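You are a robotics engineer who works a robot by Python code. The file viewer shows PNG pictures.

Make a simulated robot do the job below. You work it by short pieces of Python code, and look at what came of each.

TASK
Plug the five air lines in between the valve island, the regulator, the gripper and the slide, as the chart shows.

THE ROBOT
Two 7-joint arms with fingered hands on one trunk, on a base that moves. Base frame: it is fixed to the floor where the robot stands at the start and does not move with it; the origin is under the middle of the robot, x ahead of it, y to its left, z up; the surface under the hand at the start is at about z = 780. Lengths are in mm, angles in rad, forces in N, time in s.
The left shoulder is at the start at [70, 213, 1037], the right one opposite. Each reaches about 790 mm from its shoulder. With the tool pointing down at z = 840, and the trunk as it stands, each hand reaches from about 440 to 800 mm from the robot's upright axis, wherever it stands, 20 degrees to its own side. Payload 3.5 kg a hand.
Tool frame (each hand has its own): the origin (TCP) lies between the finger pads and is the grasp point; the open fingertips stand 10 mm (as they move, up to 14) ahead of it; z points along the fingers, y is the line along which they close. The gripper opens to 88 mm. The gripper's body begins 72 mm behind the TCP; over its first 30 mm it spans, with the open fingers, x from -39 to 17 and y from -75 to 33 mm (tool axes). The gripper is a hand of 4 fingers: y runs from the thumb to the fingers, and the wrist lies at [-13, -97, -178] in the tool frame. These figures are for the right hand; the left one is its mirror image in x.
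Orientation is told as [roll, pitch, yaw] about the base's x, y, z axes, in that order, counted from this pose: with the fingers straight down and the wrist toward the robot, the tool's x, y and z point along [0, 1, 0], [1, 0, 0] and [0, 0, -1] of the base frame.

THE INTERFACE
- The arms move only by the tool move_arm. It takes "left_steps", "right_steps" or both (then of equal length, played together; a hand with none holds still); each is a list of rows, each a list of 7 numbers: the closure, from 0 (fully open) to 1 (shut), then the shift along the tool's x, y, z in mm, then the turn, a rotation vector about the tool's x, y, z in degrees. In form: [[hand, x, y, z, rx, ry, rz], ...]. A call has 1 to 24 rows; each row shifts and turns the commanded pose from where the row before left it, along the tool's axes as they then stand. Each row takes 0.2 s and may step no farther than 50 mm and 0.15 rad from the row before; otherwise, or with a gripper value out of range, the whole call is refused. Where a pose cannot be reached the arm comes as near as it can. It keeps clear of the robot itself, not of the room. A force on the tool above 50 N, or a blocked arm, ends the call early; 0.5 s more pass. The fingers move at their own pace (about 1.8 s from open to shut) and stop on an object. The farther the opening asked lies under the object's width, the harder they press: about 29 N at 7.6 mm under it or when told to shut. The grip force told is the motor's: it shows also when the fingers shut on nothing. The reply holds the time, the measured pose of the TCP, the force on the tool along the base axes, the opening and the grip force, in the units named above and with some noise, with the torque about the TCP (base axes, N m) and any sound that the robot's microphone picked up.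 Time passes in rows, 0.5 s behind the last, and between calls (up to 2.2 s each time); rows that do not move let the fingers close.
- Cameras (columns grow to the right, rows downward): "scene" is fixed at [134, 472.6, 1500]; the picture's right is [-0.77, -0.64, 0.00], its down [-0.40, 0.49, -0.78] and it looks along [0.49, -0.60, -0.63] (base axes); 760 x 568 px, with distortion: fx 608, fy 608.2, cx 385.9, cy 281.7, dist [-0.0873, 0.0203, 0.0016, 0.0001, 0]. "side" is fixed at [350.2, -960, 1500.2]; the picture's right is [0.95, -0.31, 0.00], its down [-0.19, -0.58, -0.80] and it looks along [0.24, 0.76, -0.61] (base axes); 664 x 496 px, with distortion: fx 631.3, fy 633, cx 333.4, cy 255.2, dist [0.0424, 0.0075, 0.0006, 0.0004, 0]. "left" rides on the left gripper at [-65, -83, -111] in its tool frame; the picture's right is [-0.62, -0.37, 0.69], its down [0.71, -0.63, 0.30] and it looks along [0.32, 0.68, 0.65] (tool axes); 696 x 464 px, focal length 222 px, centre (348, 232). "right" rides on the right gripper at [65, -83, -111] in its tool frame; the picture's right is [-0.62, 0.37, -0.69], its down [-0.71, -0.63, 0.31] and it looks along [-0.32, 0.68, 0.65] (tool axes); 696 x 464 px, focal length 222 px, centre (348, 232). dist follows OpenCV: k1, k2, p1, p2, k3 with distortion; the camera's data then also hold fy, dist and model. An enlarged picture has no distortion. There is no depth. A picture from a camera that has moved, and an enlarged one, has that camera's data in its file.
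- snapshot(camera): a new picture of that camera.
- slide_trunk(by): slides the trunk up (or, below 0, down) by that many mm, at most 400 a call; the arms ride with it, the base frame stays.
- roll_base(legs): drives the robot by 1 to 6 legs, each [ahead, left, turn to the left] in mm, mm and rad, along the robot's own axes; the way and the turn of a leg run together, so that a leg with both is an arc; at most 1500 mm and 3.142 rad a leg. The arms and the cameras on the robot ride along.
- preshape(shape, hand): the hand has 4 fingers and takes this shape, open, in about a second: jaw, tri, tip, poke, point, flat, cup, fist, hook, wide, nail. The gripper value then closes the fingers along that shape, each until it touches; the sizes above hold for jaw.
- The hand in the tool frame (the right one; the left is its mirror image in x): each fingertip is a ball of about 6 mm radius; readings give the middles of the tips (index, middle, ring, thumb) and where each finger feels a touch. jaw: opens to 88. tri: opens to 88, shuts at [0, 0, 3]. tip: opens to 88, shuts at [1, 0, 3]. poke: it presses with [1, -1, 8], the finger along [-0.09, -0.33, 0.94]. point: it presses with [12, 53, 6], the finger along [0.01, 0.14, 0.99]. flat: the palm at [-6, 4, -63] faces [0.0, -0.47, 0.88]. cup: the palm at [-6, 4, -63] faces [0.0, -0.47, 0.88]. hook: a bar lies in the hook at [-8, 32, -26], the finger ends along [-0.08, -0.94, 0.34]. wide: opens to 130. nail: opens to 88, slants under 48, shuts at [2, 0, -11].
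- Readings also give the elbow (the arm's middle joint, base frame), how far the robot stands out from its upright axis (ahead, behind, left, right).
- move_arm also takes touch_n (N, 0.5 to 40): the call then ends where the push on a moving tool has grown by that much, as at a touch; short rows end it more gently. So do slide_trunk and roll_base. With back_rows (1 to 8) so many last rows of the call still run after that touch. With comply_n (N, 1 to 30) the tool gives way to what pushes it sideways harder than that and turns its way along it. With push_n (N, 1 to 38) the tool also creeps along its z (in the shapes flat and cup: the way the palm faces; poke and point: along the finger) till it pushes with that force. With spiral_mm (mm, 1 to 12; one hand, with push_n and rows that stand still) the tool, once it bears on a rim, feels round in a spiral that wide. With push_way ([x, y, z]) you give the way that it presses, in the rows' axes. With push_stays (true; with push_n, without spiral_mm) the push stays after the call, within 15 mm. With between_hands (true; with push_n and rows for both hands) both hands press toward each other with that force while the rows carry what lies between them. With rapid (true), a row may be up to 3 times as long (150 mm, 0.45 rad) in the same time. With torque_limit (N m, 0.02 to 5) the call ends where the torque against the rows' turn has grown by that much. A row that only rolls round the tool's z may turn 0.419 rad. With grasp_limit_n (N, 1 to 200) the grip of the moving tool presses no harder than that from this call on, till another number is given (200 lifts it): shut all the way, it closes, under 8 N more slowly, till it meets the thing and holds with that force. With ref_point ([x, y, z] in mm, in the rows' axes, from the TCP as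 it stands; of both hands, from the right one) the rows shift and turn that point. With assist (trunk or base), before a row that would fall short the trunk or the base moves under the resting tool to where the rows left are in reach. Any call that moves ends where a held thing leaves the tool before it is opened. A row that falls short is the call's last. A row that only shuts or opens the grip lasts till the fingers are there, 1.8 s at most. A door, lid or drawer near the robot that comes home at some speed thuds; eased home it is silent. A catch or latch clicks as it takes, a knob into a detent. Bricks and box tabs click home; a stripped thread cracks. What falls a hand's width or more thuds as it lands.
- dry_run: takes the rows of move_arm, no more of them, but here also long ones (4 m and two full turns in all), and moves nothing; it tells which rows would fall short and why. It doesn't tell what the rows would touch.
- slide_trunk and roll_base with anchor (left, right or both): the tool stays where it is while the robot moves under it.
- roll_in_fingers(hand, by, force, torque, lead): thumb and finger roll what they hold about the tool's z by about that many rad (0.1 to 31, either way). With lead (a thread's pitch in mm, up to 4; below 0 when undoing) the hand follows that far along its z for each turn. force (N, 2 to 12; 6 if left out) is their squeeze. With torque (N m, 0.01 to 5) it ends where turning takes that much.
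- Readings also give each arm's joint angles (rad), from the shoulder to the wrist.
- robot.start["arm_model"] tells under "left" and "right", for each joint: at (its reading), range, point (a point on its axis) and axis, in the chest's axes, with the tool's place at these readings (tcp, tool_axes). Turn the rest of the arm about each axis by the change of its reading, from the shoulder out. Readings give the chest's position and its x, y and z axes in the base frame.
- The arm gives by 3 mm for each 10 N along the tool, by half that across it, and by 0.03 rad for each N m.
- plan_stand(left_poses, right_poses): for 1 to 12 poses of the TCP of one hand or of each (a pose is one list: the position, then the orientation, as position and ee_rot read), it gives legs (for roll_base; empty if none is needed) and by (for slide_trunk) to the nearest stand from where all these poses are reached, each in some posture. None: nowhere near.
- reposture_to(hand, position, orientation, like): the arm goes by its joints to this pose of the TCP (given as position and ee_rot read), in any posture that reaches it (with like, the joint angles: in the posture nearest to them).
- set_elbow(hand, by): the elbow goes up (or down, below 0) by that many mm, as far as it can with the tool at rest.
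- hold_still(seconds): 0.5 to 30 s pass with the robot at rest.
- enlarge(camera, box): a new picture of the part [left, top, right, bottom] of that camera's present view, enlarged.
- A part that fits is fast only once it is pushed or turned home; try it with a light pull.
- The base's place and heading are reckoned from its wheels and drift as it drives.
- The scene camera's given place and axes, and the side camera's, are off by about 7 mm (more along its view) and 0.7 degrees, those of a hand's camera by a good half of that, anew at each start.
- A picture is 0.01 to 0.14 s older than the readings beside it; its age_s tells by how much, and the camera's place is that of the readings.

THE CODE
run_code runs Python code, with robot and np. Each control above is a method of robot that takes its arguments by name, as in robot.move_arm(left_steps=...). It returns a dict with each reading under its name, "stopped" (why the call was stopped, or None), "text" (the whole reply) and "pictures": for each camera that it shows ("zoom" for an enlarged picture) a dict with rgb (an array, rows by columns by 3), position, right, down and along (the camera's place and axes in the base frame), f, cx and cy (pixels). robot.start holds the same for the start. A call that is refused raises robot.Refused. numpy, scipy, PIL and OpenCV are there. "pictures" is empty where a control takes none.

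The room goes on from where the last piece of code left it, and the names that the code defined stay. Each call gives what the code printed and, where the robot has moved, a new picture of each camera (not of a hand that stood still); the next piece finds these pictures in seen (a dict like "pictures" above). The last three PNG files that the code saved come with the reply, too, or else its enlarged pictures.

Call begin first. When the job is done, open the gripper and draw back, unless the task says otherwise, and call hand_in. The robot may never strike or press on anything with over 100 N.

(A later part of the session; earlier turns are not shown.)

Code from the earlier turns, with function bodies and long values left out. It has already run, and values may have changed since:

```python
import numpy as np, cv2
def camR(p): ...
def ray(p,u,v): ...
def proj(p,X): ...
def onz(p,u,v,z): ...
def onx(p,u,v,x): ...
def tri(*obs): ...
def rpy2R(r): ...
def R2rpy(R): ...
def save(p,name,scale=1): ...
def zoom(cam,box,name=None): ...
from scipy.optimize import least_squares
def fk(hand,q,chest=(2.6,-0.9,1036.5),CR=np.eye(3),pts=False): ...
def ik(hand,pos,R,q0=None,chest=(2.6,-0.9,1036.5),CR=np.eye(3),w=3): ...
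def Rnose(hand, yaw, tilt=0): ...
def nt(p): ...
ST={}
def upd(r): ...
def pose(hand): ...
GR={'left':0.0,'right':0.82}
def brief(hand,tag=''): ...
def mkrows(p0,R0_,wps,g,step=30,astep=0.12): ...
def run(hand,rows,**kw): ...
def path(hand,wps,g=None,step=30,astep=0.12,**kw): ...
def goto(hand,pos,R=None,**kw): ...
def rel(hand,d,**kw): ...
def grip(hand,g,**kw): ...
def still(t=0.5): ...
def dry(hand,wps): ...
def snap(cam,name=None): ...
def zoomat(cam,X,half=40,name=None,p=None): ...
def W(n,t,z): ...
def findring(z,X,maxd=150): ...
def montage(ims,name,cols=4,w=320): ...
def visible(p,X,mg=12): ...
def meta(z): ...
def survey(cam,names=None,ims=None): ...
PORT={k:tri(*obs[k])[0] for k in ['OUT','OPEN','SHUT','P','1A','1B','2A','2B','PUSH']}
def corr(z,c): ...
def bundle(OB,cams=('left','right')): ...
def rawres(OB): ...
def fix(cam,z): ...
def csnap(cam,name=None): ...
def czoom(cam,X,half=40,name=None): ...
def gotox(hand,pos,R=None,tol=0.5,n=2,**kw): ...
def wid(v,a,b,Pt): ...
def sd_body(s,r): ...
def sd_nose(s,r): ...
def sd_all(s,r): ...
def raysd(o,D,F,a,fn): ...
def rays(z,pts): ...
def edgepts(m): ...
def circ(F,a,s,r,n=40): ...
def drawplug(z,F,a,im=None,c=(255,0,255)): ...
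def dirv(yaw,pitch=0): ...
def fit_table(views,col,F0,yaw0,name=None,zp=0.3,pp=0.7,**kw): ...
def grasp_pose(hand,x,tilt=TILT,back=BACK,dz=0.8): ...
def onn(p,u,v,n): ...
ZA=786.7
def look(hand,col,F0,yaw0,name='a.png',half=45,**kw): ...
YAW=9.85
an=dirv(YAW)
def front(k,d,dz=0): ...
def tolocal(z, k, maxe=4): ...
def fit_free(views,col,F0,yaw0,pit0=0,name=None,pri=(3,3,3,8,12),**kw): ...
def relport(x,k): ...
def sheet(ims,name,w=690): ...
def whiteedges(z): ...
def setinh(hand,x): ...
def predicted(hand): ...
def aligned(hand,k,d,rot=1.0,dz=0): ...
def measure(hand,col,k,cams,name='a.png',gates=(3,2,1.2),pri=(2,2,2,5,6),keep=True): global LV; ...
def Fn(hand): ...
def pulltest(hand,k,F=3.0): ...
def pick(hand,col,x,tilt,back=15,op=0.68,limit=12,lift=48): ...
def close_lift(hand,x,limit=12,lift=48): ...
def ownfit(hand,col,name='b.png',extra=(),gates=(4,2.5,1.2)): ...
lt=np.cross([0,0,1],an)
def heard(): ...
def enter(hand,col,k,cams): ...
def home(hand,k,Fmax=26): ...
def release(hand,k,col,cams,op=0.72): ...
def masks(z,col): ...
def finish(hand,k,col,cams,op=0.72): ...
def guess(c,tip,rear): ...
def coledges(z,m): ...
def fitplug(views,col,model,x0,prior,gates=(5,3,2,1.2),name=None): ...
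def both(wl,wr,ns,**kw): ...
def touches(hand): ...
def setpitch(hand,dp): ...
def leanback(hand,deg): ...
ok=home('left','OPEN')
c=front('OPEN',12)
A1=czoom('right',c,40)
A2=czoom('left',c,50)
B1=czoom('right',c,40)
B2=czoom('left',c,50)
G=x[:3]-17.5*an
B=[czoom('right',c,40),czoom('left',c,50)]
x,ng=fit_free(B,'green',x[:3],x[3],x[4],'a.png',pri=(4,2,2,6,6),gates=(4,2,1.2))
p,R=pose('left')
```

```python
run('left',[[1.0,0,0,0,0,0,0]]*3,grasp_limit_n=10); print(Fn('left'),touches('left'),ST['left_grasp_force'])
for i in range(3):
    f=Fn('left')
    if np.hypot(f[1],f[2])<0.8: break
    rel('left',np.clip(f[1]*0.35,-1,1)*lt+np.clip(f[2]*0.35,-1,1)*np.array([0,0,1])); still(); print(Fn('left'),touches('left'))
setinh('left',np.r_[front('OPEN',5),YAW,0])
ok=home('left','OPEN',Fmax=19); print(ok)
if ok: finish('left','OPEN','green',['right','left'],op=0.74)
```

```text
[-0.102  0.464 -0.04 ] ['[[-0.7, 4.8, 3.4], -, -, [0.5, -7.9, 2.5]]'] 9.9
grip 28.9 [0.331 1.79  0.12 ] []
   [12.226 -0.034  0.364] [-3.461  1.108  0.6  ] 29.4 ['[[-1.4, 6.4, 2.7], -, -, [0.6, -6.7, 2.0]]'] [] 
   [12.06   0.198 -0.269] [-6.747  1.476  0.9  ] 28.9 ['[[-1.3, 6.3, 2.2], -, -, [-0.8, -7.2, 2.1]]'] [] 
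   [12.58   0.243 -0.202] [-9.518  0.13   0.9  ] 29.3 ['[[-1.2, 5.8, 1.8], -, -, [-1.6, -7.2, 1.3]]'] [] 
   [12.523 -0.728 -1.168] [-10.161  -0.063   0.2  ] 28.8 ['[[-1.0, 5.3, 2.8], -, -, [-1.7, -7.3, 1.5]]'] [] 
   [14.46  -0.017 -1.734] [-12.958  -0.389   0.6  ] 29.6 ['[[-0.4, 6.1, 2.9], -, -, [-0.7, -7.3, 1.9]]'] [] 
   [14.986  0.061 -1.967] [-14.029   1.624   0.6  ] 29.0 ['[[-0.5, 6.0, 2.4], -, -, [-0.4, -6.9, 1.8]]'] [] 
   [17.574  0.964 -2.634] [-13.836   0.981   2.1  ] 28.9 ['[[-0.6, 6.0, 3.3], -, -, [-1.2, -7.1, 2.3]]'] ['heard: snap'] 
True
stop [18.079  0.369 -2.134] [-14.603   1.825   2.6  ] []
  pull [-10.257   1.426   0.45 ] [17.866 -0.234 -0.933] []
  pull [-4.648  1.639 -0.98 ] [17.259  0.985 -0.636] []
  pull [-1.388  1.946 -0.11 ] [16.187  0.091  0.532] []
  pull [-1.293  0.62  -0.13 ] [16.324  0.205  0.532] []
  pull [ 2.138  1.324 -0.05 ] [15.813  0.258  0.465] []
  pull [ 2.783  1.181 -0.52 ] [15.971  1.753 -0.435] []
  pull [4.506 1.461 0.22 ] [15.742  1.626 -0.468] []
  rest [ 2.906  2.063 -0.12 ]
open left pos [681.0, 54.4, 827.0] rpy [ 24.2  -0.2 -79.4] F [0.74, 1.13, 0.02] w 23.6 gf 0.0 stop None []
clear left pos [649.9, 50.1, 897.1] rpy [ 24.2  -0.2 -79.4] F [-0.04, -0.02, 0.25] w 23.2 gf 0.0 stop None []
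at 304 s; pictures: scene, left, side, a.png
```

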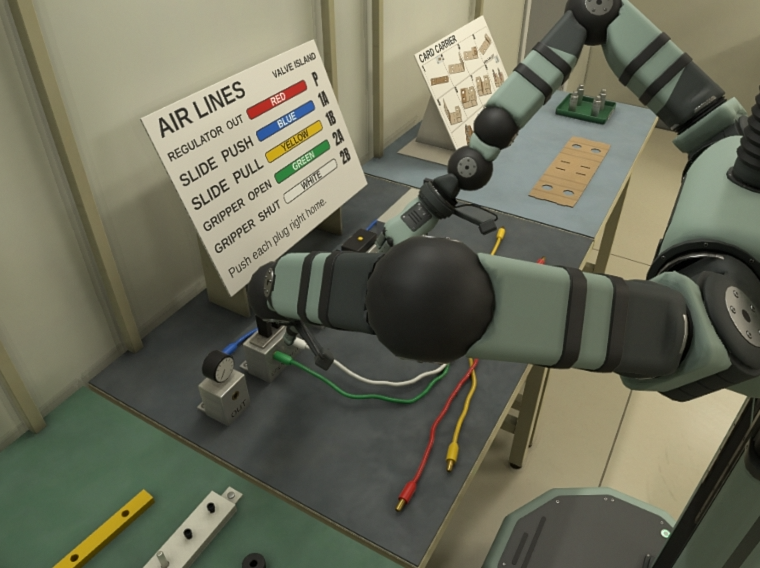

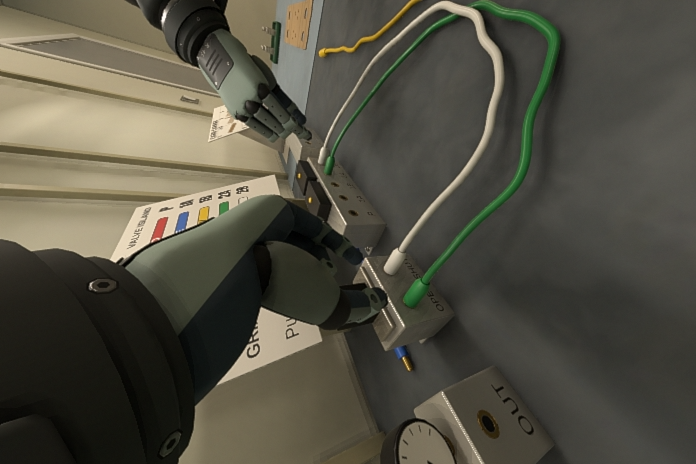

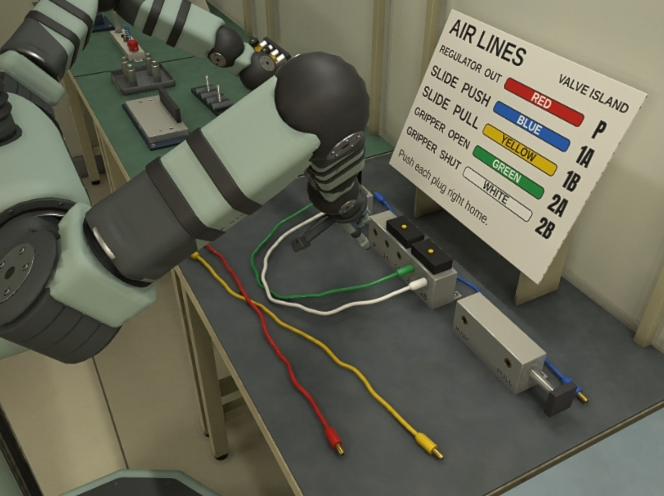

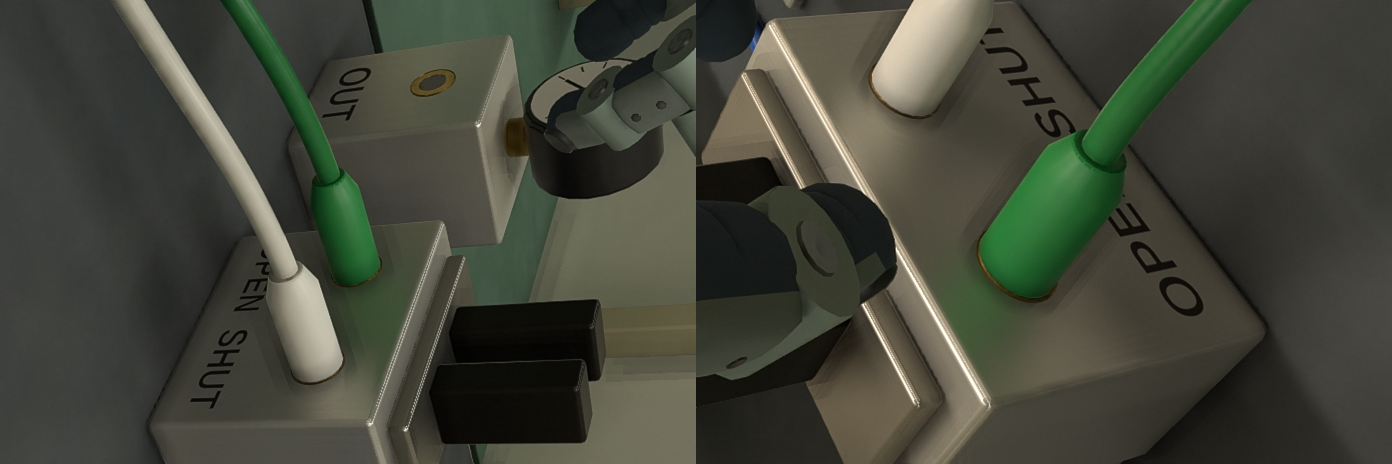

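```python
both([(W(560,30,930),Rnose('left',60,15))],[(W(560,-520,930),Rnose('right',-50,15))],[12])
upd(robot.slide_trunk(by=125)); print(ST['chest position'],ST['left_position'],ST['left_elbow'],ST['right_elbow'])
sc=csnap('scene'); sd=csnap('side')
gl=guess(sc,(397,510),(414,484)); gr=guess(sd,(342,453),(328,426))
for h,g in (('left',gl),('right',gr)):
    for tilt in (20,30):
        p,R=grasp_pose(h,g,tilt=tilt,back=15,dz=0); print(h,tilt,dry(h,[(p+[0,0,55],R),(p,R)])[:300])
```

```text
[142.3, -259.8, 1231.3] [548.6, 125.7, 1054.5] [200.5, 232.7, 1346.2] [403.5, -620.8, 1423.6]
guess [417.951  40.693 786.7  ] 98.47228657767111 44.96735709363983
guess [ 428.936 -555.269  786.7  ] -84.63845326161643 46.54014934014298
left 20 every row is in reach
left fingertips at the last pose, as now bent (base frame): [[423.0, 101.0, 787.0], [404.0, 91.0, 830.0], [400.0, 100.0, 841.0], [388.0, 96.0, 787.0]]
left 30 every row is in reach
left fingertips at the last pose, as now bent (base frame): [[423.0, 101.0, 787.0], [405.0, 84.0, 828.0], [401.0, 91.0, 841.0], [388.0, 96.0, 787.0]]
right 20 every row is in reach
right fingertips at the last pose, as now bent (base frame): [[534.0, -456.0, 786.0], [512.0, -449.0, 829.0], [510.0, -460.0, 841.0], [498.0, -459.0, 787.0]]
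right 30 every row is in reach
right fingertips at the last pose, as now bent (base frame): [[534.0, -456.0, 787.0], [512.0, -442.0, 827.0], [509.0, -451.0, 840.0], [498.0, -458.0, 787.0]]
at 309 s; pictures: scene, right, left, side
```

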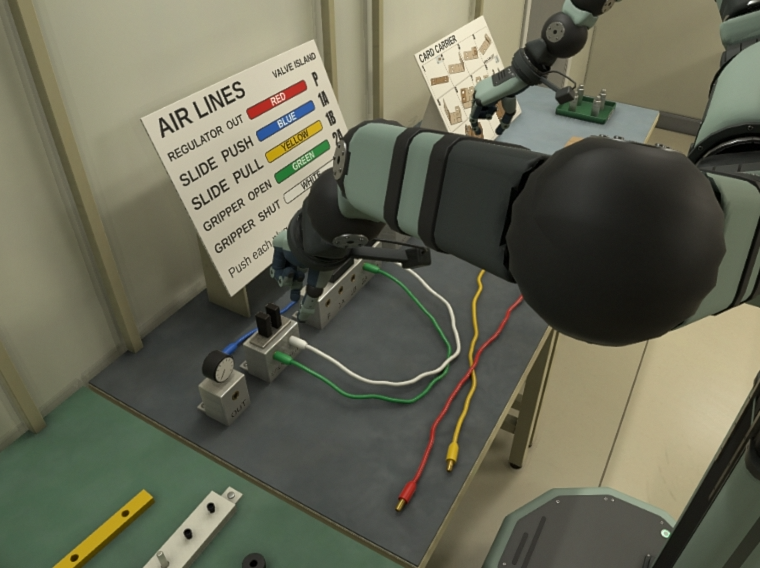

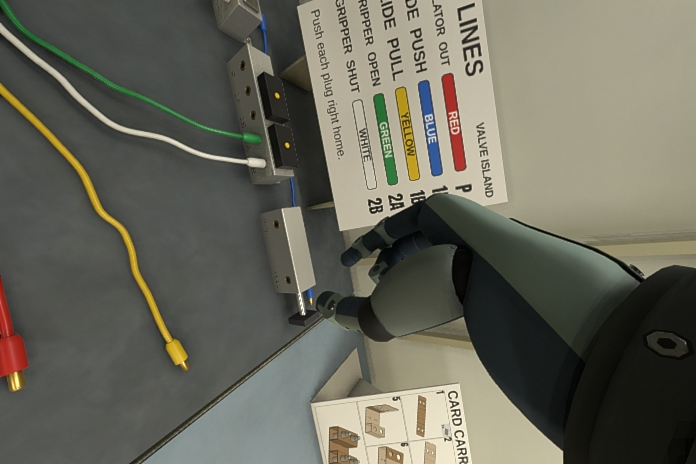

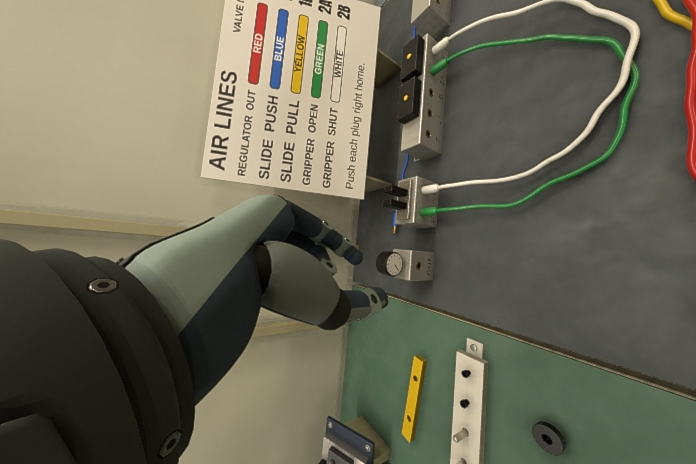

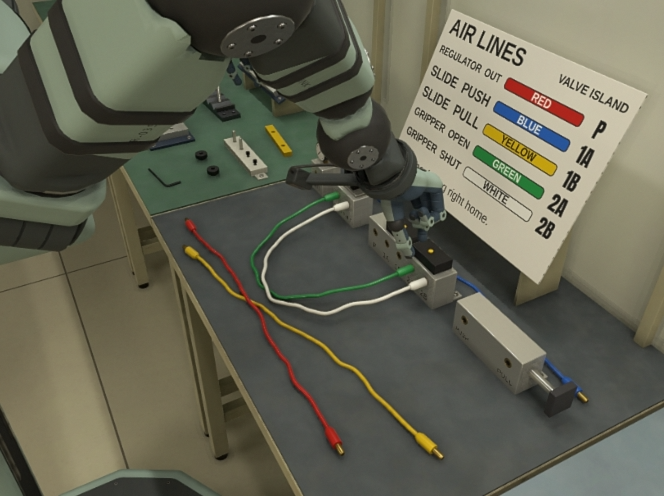

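```python
TL=34
for h,g in (('left',gl),('right',gr)):
    p,R=grasp_pose(h,g,tilt=TL,back=15,dz=0); print(h,dry(h,[(p+[0,0,55],R),(p,R)])[:60])
    goto(h,p+[0,0,50],R,g=0.68); brief(h); print(ST[h+'_joint angles'],ST[h+'_elbow'])
xl=look('left','red',gl[:3],gl[3],'a.png'); xr=look('right','red',gr[:3],gr[3],'b.png')
```

```text
left every row is in reach
left fingertips at the last pose, as n
 left pos [407.0, 99.0, 842.1] rpy [34.3 -0.2  8.5] F [0.7, -0.1, 0.0] w 27.4 gf 0.0 stop None []
[1.492, -0.286, 0.073, 2.318, 1.475, 0.862, 1.216] [463.7, -74.3, 1175.9]
right every row is in reach
right fingertips at the last pose, as 
 right pos [518.7, -454.5, 840.9] rpy [-34.2   0.1   5.3] F [0.6, 0.4, -0.5] w 29.4 gf 0.1 stop None []
[1.597, -0.344, 0.257, 2.194, 1.335, 0.606, 1.009] [498.6, -304.9, 1221.7]
red F [403.927 112.079 786.597] nt [417.253  40.235 786.597] yaw 101.3 pitch -0.1 good [228]
red F [ 517.571 -473.326  787.141] nt [ 427.516 -556.01   787.141] yaw -82.6 pitch 2.0 good [209]
at 316 s; pictures: scene, right, left, side, a.png, b.png
```

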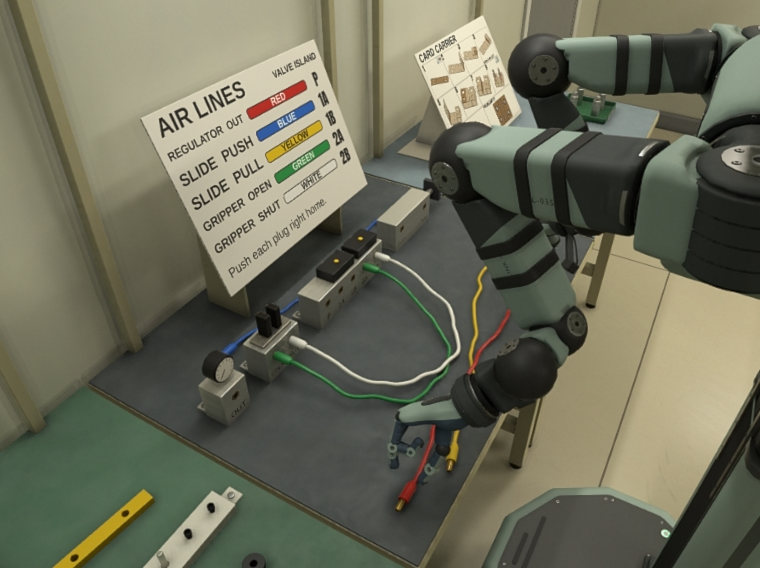

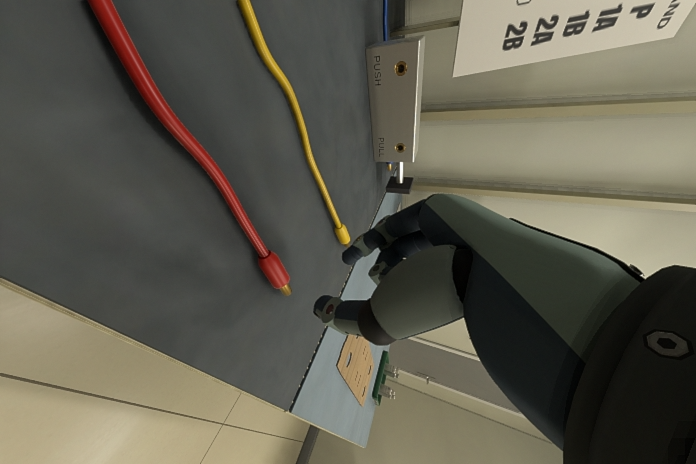

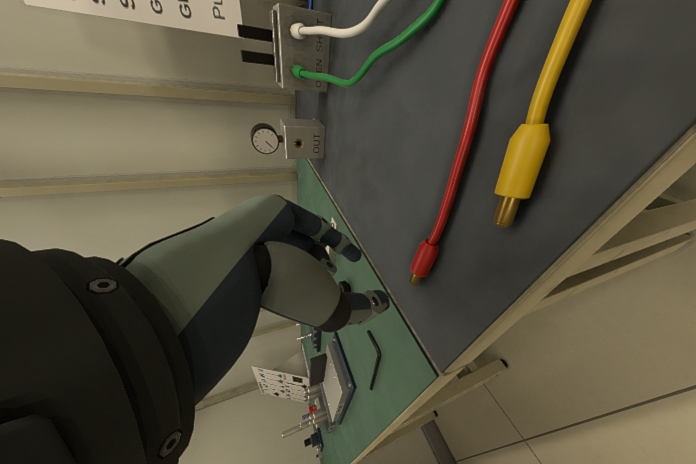

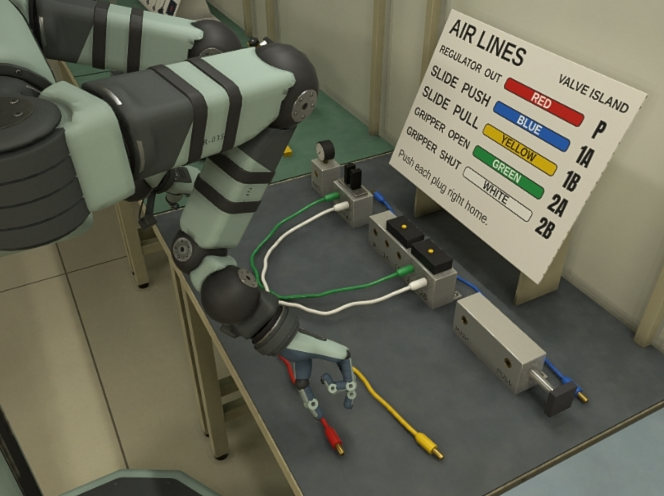

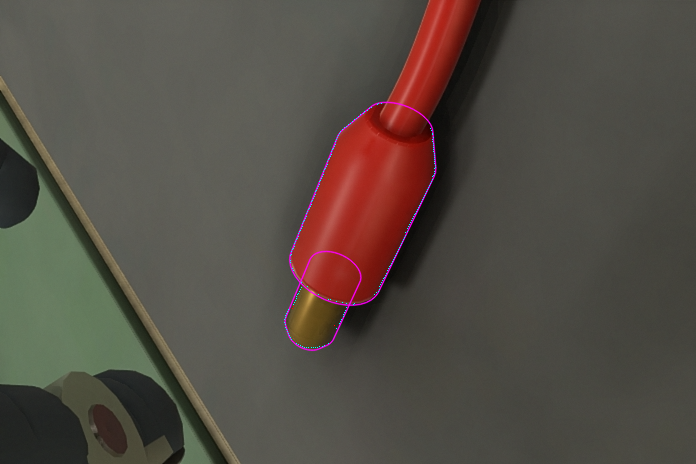

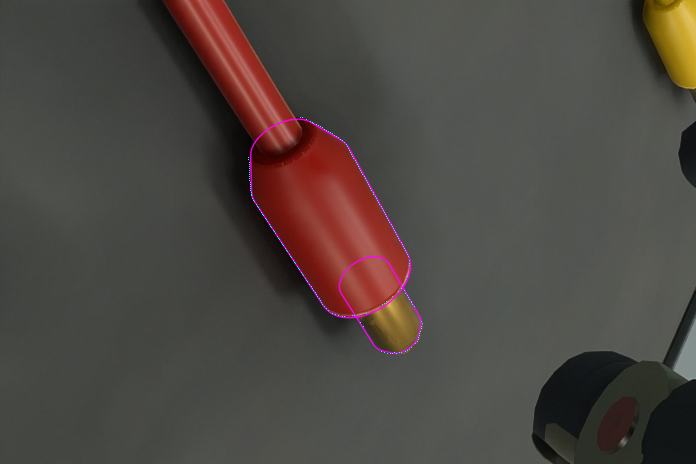

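```python
xr[4]=0; xr[2]=ZA
a_=pick('left','red',xl,27); print(ST['left_joint angles'])
if a_ is not None:
    close_lift('left',a_,lift=0); L1=czoom('left',pose('left')[0],50)
    b_=pick('right','red',xr,30); print(ST['right_joint angles'])
    if b_ is not None:
        close_lift('right',b_,lift=0)
        both([(pose('left')[0]+W(0,-8,45),None)],[(pose('right')[0]+W(0,8,45),None)],[8]); still(); brief('left'); brief('right')
        ownfit('left','red',name='a.png'); ownfit('right','red',name='b.png')
```

```text
red F [402.281 110.965 786.457] nt [415.439  39.424 786.457] yaw 101.4 pitch 0.0 good [151]
STOPPED stopped in row 7 (left hand): the force on the tool changed by as much as was asked; the commanded pose now lies on the row's line, as far along as the tool got
down left pos [406.7, 95.6, 790.9] rpy [27.3 -0.1 11.7] F [0.6, 0.5, 1.0] w 28.8 gf 0.0 stop stopped in row 7 (left hand): the force on the tool changed by as much as was asked; the commanded pose now lies on the row's line, as far along as the tool got ['left_touch: [-, -, -, [-3.3, -24.1, 10.2]]']
aim [405.523  94.927 789.13 ]
[1.412, -0.204, 0.038, 2.126, 1.251, 0.965, 1.038]
shut left pos [406.7, 97.4, 792.1] rpy [27.4 -0.3 11.7] F [0.58, 0.91, 5.46] w 7.4 gf 12.0 stop None ['left_touch: [[-4.9, 7.7, 5.6], -, -, [0.1, -5.4, 2.3]]']
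in hand (array([ 9.988, -1.   , 11.535]), array([0.887, 0.006, 0.461]))
red F [ 516.755 -473.385  786.743] nt [ 426.702 -555.927  786.743] yaw -83.8 pitch -0.1 good [158]
STOPPED stopped in row 8 (right hand): the force on the tool changed by as much as was asked; the commanded pose now lies on the row's line, as far along as the tool got
down right pos [517.0, -455.0, 789.8] rpy [-29.9   0.2   6.1] F [-0.2, 0.0, 0.7] w 29.7 gf 0.1 stop stopped in row 8 (right hand): the force on the tool changed by as much as was asked; the commanded pose now lies on the row's line, as far along as the tool got ['left_touch: [[-3.7, 6.8, 4.1], -, -, [-2.8, -5.9, 3.1]]', 'right_touch: [[3.1, 22.4, 10.9], -, -, -]']
aim [ 514.968 -456.982  789.376]
[1.463, -0.305, 0.173, 2.061, 1.267, 0.735, 0.974]
shut right pos [516.1, -454.7, 790.3] rpy [-29.9   0.1   6.1] F [0.87, -0.19, 3.3] w 9.6 gf 11.1 stop None ['left_touch: [[-0.9, 7.9, 3.5], -, -, [0.3, -4.9, 2.8]]', 'right_touch: [[0.5, 7.9, 4.7], -, -, [0.5, -5.9, 2.3]]']
in hand (array([-14.402,  -1.   ,  12.37 ]), array([-0.866,  0.002,  0.5  ]))
 left pos [409.5, 89.7, 836.9] rpy [27.3 -0.3 11.6] F [-0.19, 0.1, -0.19] w 3.8 gf 5.2 stop None ['left_touch: [[-0.7, 7.6, 3.5], -, -, [-0.2, -5.3, 2.8]]', 'right_touch: [[0.1, 6.8, 3.9], -, -, [0.4, -6.5, 2.8]]']
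 right pos [513.2, -445.6, 833.9] rpy [-30.2  -0.1   6.1] F [0.08, -0.66, -0.57] w 7.9 gf 5.5 stop None ['left_touch: [[-0.7, 7.6, 3.5], -, -, [-0.2, -5.3, 2.8]]', 'right_touch: [[0.1, 6.8, 3.9], -, -, [0.4, -6.5, 2.8]]']
own fit [ 1.567  0.991 -0.547  0.019 -0.   ] [100] yaw,pitch [101.336   0.991] (array([11.666, -0.012, 10.768]), array([0.896, 0.005, 0.444]))
own fit [ 1.378  0.812 -0.526 -0.162 -0.004] [100] yaw,pitch [-84.013   9.481] (array([-14.212,  -0.251,   9.337]), array([-0.935, -0.002,  0.354]))
at 336 s; pictures: scene, right, left, side, a.png, b.png
```

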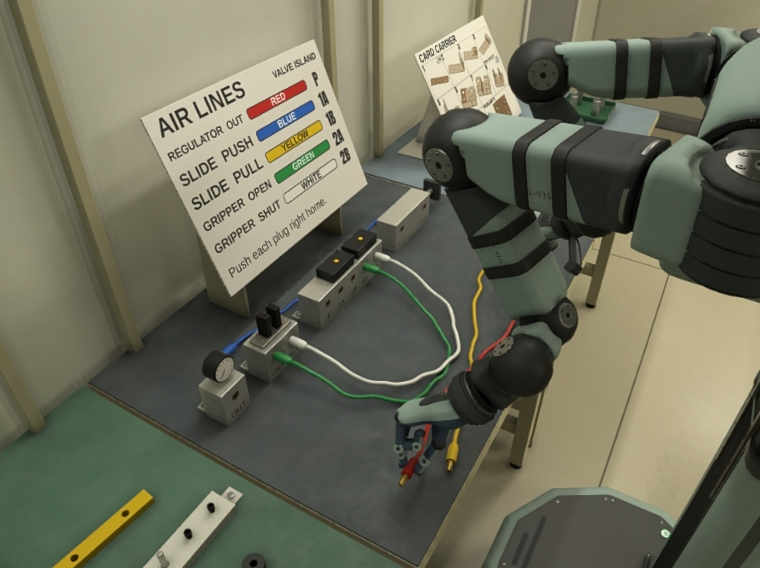

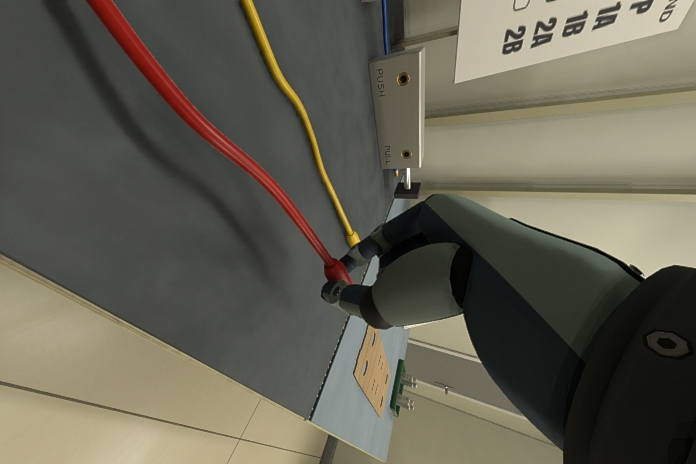

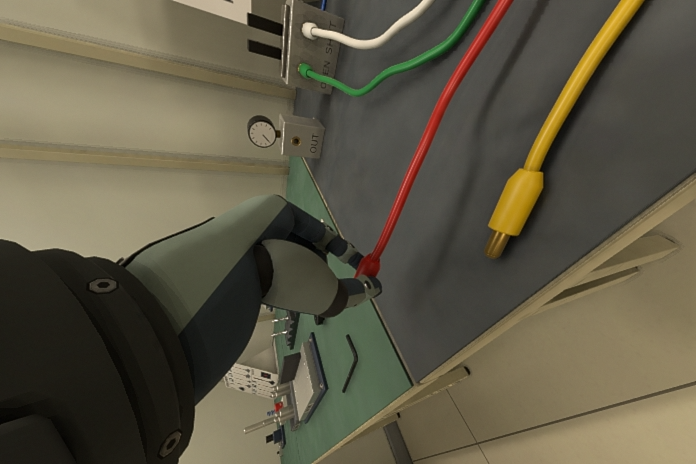

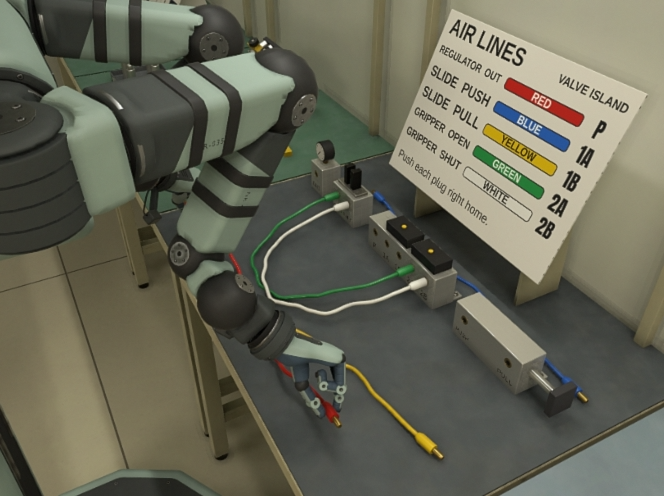

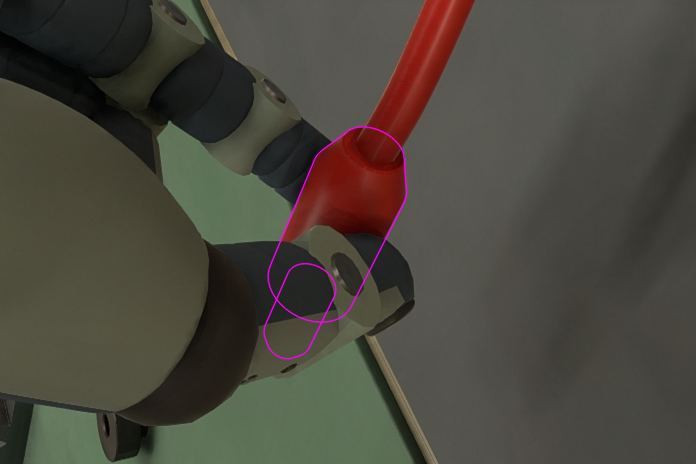

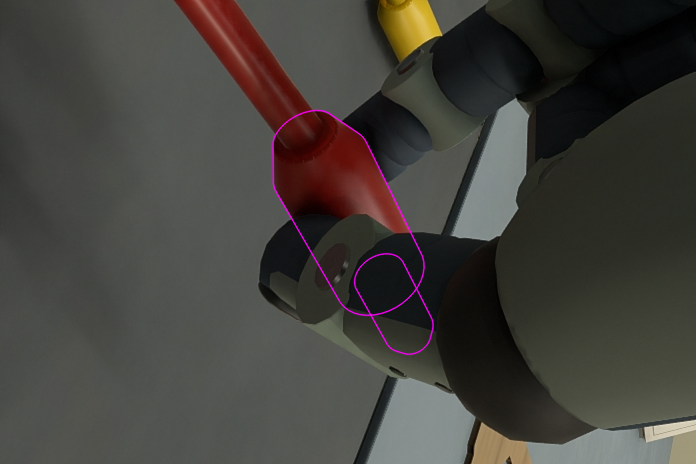

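```python
wl=[(W(450,15,885),Rnose('left',98,24)),(W(560,40,895),Rnose('left',80,22))]
wr=[(W(460,-515,885),Rnose('right',-80,24)),(W(560,-480,895),Rnose('right',-60,22))]
print(dry('left',wl)[:40],dry('right',wr)[:40])
both(wl,wr,[7,12]); brief('left'); brief('right')
r=upd(robot.slide_trunk(by=-110,anchor='both')); brief('left'); brief('right'); print(ST['chest position'],ST['left_elbow'],ST['right_elbow'])
```

```text
every row is in reach
left fingertips at every row is in reach
right fingertips a
 left pos [543.7, 136.3, 893.8] rpy [ 21.9  -0.2 -10. ] F [-0.8, -0.4, -0.8] w 3.8 gf 5.3 stop None ['left_touch: [[-1.3, 8.3, 3.7], -, -, [0.3, -5.3, 3.4]]', 'right_touch: [[0.1, 7.0, 3.6], -, -, [2.0, -6.2, 2.8]]']
 right pos [635.5, -376.5, 893.2] rpy [-21.9   0.1  30. ] F [-0.4, -0.5, -1.0] w 7.9 gf 4.7 stop None ['left_touch: [[-1.3, 8.3, 3.7], -, -, [0.3, -5.3, 3.4]]', 'right_touch: [[0.1, 7.0, 3.6], -, -, [2.0, -6.2, 2.8]]']
 left pos [545.0, 135.6, 893.8] rpy [ 21.9  -0.2 -10. ] F [-0.1, 0.1, -0.3] w 3.8 gf 5.7 stop None ['left_touch: [[-1.4, 8.3, 3.9], -, -, [-0.2, -4.9, 2.6]]', 'right_touch: [[-0.3, 7.4, 3.9], -, -, [0.7, -6.4, 2.5]]']
 right pos [634.3, -377.7, 893.7] rpy [-21.9   0.1  29.9] F [-0.6, -0.2, -0.5] w 7.9 gf 5.1 stop None ['left_touch: [[-1.4, 8.3, 3.9], -, -, [-0.2, -4.9, 2.6]]', 'right_touch: [[-0.3, 7.4, 3.9], -, -, [0.7, -6.4, 2.5]]']
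[142.7, -259.9, 1129.6] [346.4, 69.4, 1345.7] [461.7, -459.8, 1336.4]
at 343 s; pictures: scene, right, left, side
```

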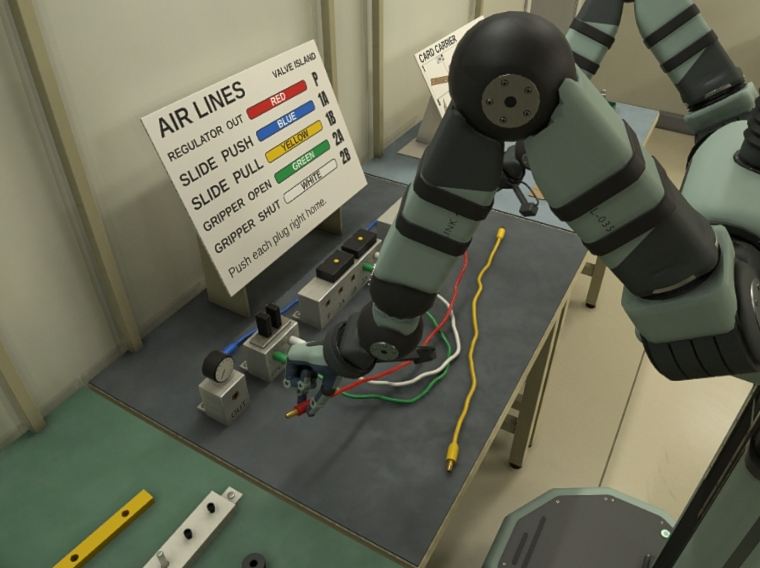

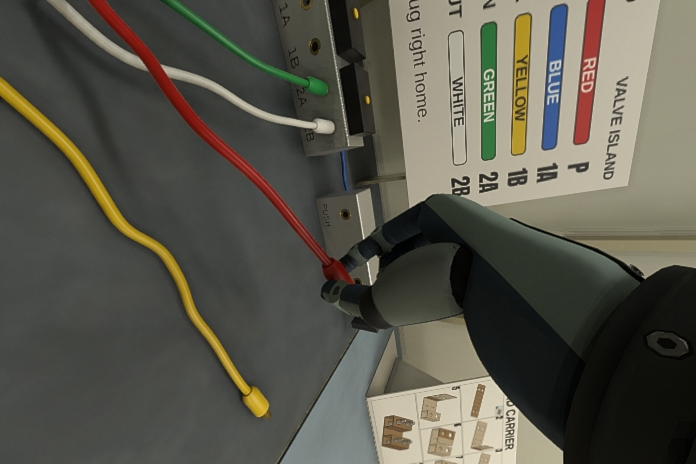

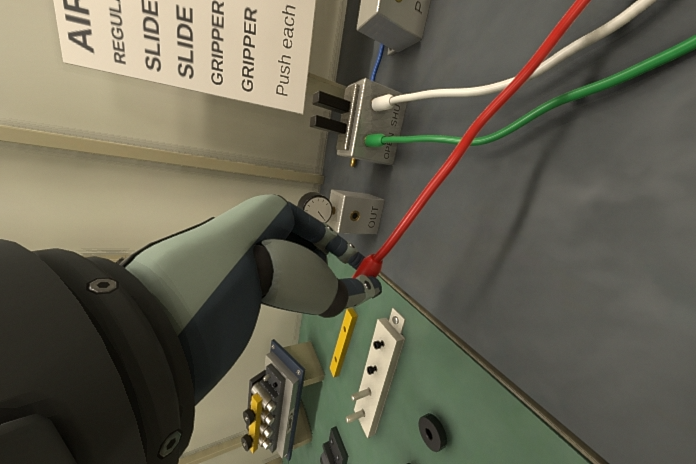

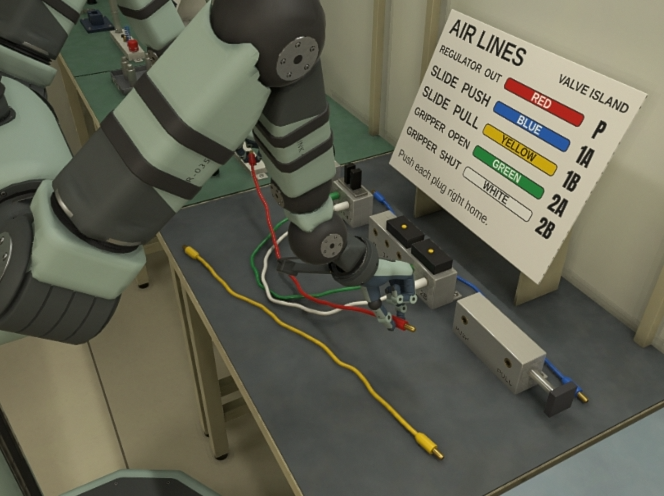

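```python
wl=[(W(605,65,892),Rnose('left',45,22)),(W(630,55,880),Rnose('left',20,22)),(front('OUT',60,8),Rnose('left',YAW,22))]
wr=[(W(610,-390,892),Rnose('right',-25,20)),(W(632,-255,880),Rnose('right',3,20)),(front('P',60,8),Rnose('right',YAW,20))]
print(dry('left',wl)[:40],dry('right',wr)[:40])
both(wl,wr,[9,10,6]); still(); brief('left'); brief('right')
ownfit('left','red',name='b.png'); ownfit('right','red',name='b.png')
x=measure('right','red','P',['right','left'],name='a.png',gates=(4,2.5,1.2))
x=measure('left','red','OUT',['left','right'],name='b.png',gates=(4,2.5,1.2))
```

```text
every row is in reach
left fingertips at every row is in reach
right fingertips a
 left pos [621.4, 143.2, 831.7] rpy [ 21.9   0.1 -79.8] F [0.22, -0.07, -0.19] w 6.4 gf 5.4 stop None ['left_touch: [[0.4, 7.3, 4.4], -, -, [0.0, -6.0, 2.7]]', 'right_touch: [[0.0, 7.3, 3.3], -, -, [0.4, -6.3, 2.0]]']
 right pos [666.5, -91.7, 833.4] rpy [-19.8  -0.2  99.7] F [-0.26, 0.13, 0.02] w 9.3 gf 5.0 stop None ['left_touch: [[0.4, 7.3, 4.4], -, -, [0.0, -6.0, 2.7]]', 'right_touch: [[0.0, 7.3, 3.3], -, -, [0.4, -6.3, 2.0]]']
own fit [ 1.008 -0.017  0.305  0.178  0.019] [102] yaw,pitch [8.81  5.726] (array([13.565,  0.241,  8.773]), array([0.96 , 0.025, 0.278]))
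own fit [-0.151  0.176  0.121 -0.159  0.004] [106] yaw,pitch [9.742 8.148] (array([-15.049,  -0.02 ,   7.092]), array([-0.98 ,  0.001,  0.201]))
right ring shift None; left ring shift [-0.089  0.286]; 
 P tip rel [-25.606   2.891   8.043] yaw 0.9 pitch 7.2 [64, 120] | predicted [-25.3     1.239   9.856]
left ring shift None; right ring shift [-1.084 -1.546]; 
 OUT tip rel [-29.119   0.181   6.344] yaw -0.9 pitch 6.7 [87, 107] | predicted [-29.989   0.316   5.8  ]
at 350 s; pictures: scene, right, left, side, a.png, b.png
```

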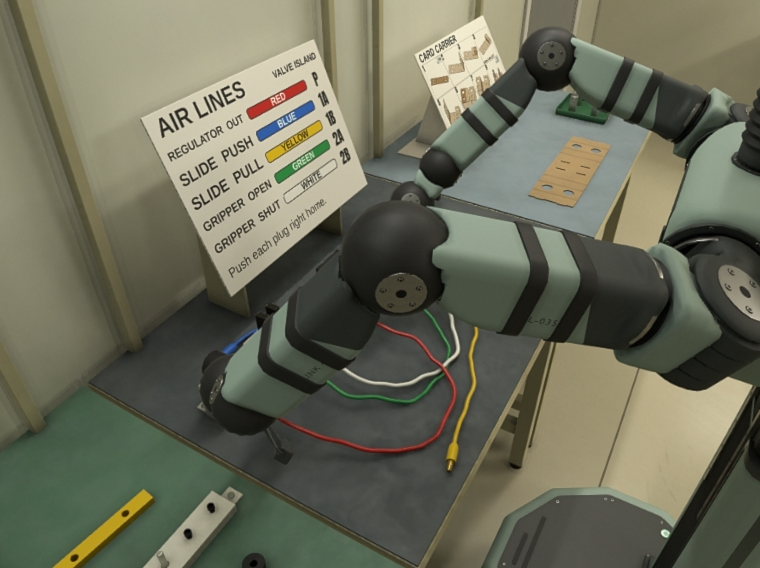

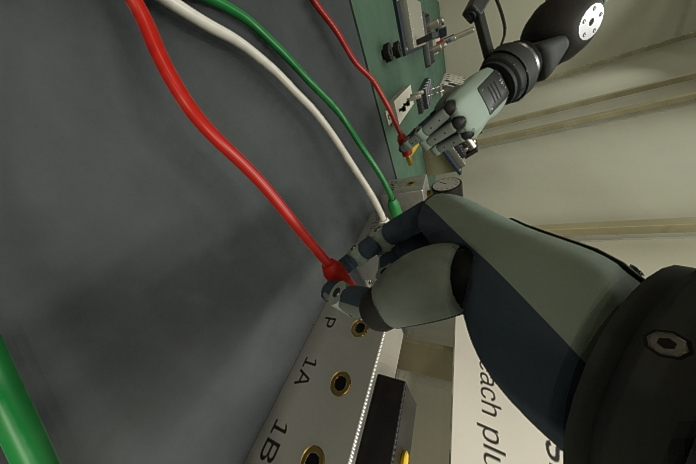

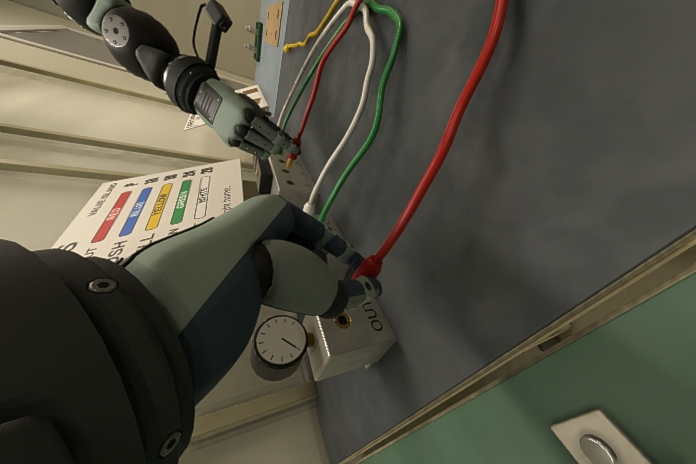

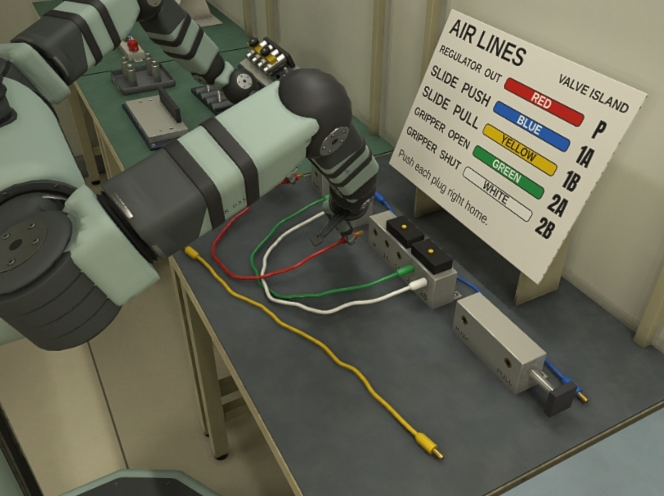

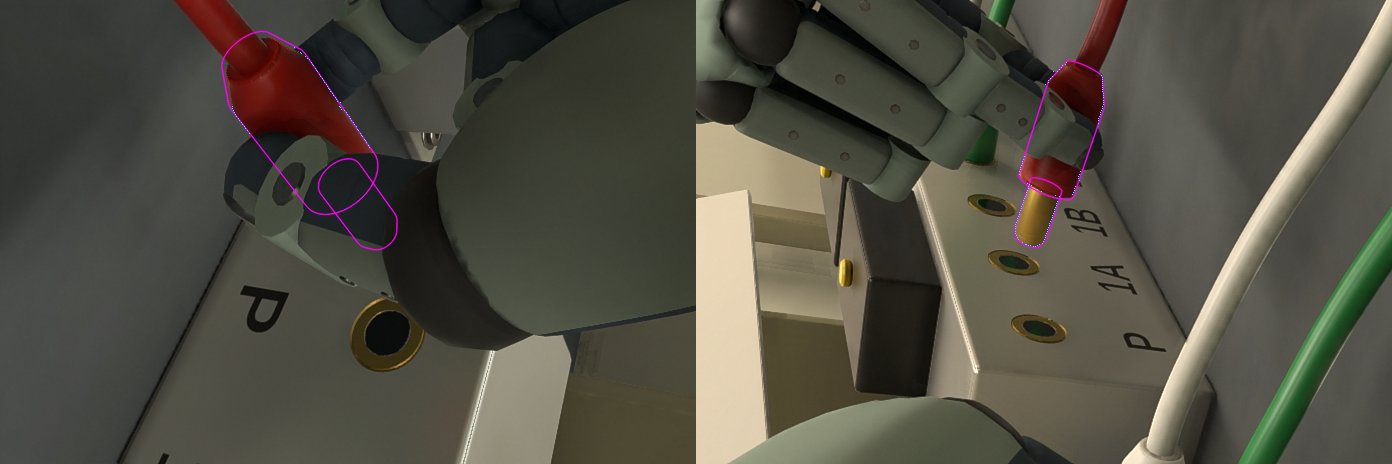

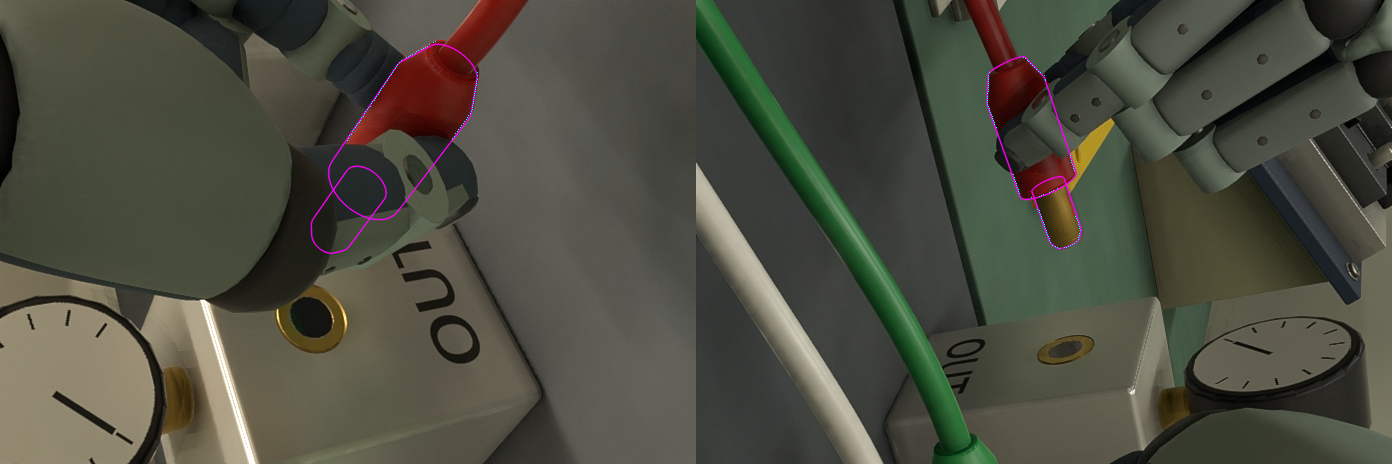

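```python
src15=r'''
def ringshift(z,ks,gates=(3.0,1.5,0.7)):
    im=cv2.GaussianBlur(z['rgb'],(0,0),0.8); hsv=cv2.cvtColor(im,cv2.COLOR_RGB2HSV).astype(float)
    m=((hsv[...,0]*2>22)&(hsv[...,0]*2<62)&(hsv[...,1]>0.5*255)&(hsv[...,2]>25)).astype(np.uint8)
    m=cv2.morphologyEx(m,cv2.MORPH_CLOSE,np.ones((3,3),np.uint8))
    cs,_=cv2.findContours(m,cv2.RETR_LIST,cv2.CHAIN_APPROX_NONE); cs=[c[:,0] for c in cs if len(c)>25]
    if not cs: return None
    p=np.vstack(cs).astype(float); g=cv2.GaussianBlur(m.astype(np.float32),(0,0),1.5); ui,vi=p.astype(int).T
    n=np.c_[cv2.Sobel(g,cv2.CV_32F,1,0)[vi,ui],cv2.Sobel(g,cv2.CV_32F,0,1)[vi,ui]]; n/=np.linalg.norm(n,axis=1)[:,None]+1e-9
    D=rays(z,p-0.5*n); D2=rays(z,p+1.5*n); C=np.array([PORT[k] for k in ks])
    def rad(e,D):
        o=z['position']+e[0]*z['right']+e[1]*z['down']; X=o+D*((C[0]-o)@an/(D@an))[:,None]
        return np.linalg.norm(X[:,None]-C[None],axis=2).min(1)
    outer=rad([0,0],D2)<rad([0,0],D)
    def err(e): r=rad(e,D); return np.where(rad(e,D2)<r,r-7.2,r-4.4)
    best=max(((np.exp(-(err([a,b])/0.4)**2).sum(),a,b) for a in np.arange(-3,3.1,0.4) for b in np.arange(-3,3.1,0.4)))
    e=np.array(best[1:])
    for gate in (0.8,0.5):
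        k=np.abs(err(e))<gate
        if k.sum()<30: return None
        e=least_squares(lambda e:err(e)[k],e,loss='cauchy',f_scale=0.25).x
    k=np.abs(err(e))<0.35; w=np.linalg.eigvalsh(n[k].T@n[k])
    return e if k.sum()>50 and w[0]>10 else None
def measure(hand,col,k,cams,name='a.png',gates=(3,2,1.2),pri=(2,2,2,5,6),keep=True):
    x0=predicted(hand); c=(x0[:3]+PORT[k])/2-8*an; V=[]
    ks=[k]+[q for q in PORT if q!=k and np.linalg.norm(PORT[q]-PORT[k])<45 and q not in DONE]
    if relport(x0,k)[0]>-3: ks=ks[1:]
    for cam in cams:
        z=czoom(cam,c,{'side':42,'scene':48}.get(cam,60 if cam==hand else 40)); e=ringshift(z,ks) if ks else None
        key=(cam,tuple(np.round(pose(cam)[0]/4)) if cam in GR else 0)
        if e is None and cam!=hand and key in SH: e=SH[key]
        if e is not None:
            SH[key]=e; z=dict(z); z['position']=z['position']+e[0]*z['right']+e[1]*z['down']
        z['rgb0']=z['rgb']; V.append(z); print(cam,'ring shift',e,end='; ')
    x,ng=fit_free(V,col,x0[:3],x0[3],x0[4],None,pri=pri,gates=gates)
    ims=[]
    for z in V:
        im=drawplug(z,x[:3],dirv(x[3],x[4]))
        for q in [k]+ks: cv2.polylines(im,[(proj(z,circ(PORT[q],an,0,7.2))*16).astype(np.int32)],True,(0,255,255),1,cv2.LINE_AA,4)
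        ims.append(im)
    sheet(ims,name)
    print('\n',k,'tip rel',relport(x,k),'yaw %.1f pitch %.1f'%(x[3]-YAW,x[4]),ng,'| predicted',relport(x0,k))
    if keep: setinh(hand,x)
    return x
'''
open('h15.py','w').write(src15); exec(src15); DONE={'2B','2A','SHUT','OPEN'}; SH={}
goto('left',*aligned('left','OUT',20),step=5,astep=0.05); still(); brief('left')
x=measure('left','red','OUT',['left','right'],name='c.png')
e=enter('left','red','OUT',['left','right'])
```

```text
left pos [632.2, 144.0, 830.9] rpy [ 15.1   0.3 -79. ] F [-0.42, 0.13, 0.15] w 6.4 gf 5.5 stop None ['left_touch: [[0.8, 7.2, 3.7], -, -, [0.6, -6.3, 3.6]]', 'right_touch: [[-0.1, 7.1, 2.9], -, -, [0.1, -6.2, 2.2]]']
left ring shift [ 0.822 -1.032]; right ring shift [-0.962 -1.509]; 
 OUT tip rel [-20.102  -1.078   1.346] yaw -0.0 pitch 0.9 [83, 121] | predicted [-18.682  -0.445   1.732]
near left pos [646.1, 148.4, 828.2] rpy [ 14.1   0.4 -79.1] F [-0.21, -0.01, -0.16] w 6.4 gf 5.4 stop None ['left_touch: [[-0.5, 7.1, 3.8], -, -, [-0.6, -5.9, 2.9]]', 'right_touch: [[0.4, 6.7, 2.8], -, -, [0.7, -6.6, 2.4]]']
left ring shift None; right ring shift [-0.906 -1.42 ]; 
 OUT tip rel [-5.13   2.322 -0.043] yaw 0.2 pitch 0.1 [81, 104] | predicted [-5.748  0.861 -1.872]
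left ring shift [ 0.629 -1.011]; right ring shift [-1.094 -1.708]; 
 OUT tip rel [-3.838 -3.424  0.002] yaw -1.4 pitch 0.2 [85, 101] | predicted [-3.394 -1.126  1.657]
STOPPED stopped in row 7 (left hand): the force on the tool changed by as much as was asked; the commanded pose now lies on the row's line, as far along as the tool got
in left pos [656.9, 150.9, 827.3] rpy [ 14.    0.3 -79. ] F [-3.3, -0.9, 0.5] w 4.7 gf 11.1 stop stopped in row 7 (left hand): the force on the tool changed by as much as was asked; the commanded pose now lies on the row's line, as far along as the tool got ['left_touch: [[-1.6, 7.6, 4.3], -, -, [0.3, -5.9, 2.7]]', 'right_touch: [[-0.7, 7.2, 3.3], -, -, [0.3, -6.1, 1.5]]']
[ 5.487  0.695 -2.657] [-3.405 -0.322  0.5  ]
left ring shift None; right ring shift [-1.094 -1.708]; 
 OUT tip rel [ 5.156  1.634 -0.54 ] yaw -0.5 pitch 2.9 [84, 73] | predicted [ 5.487  0.695 -2.657]
at 358 s; pictures: scene, left, side, c.png, b.png, a.png
```

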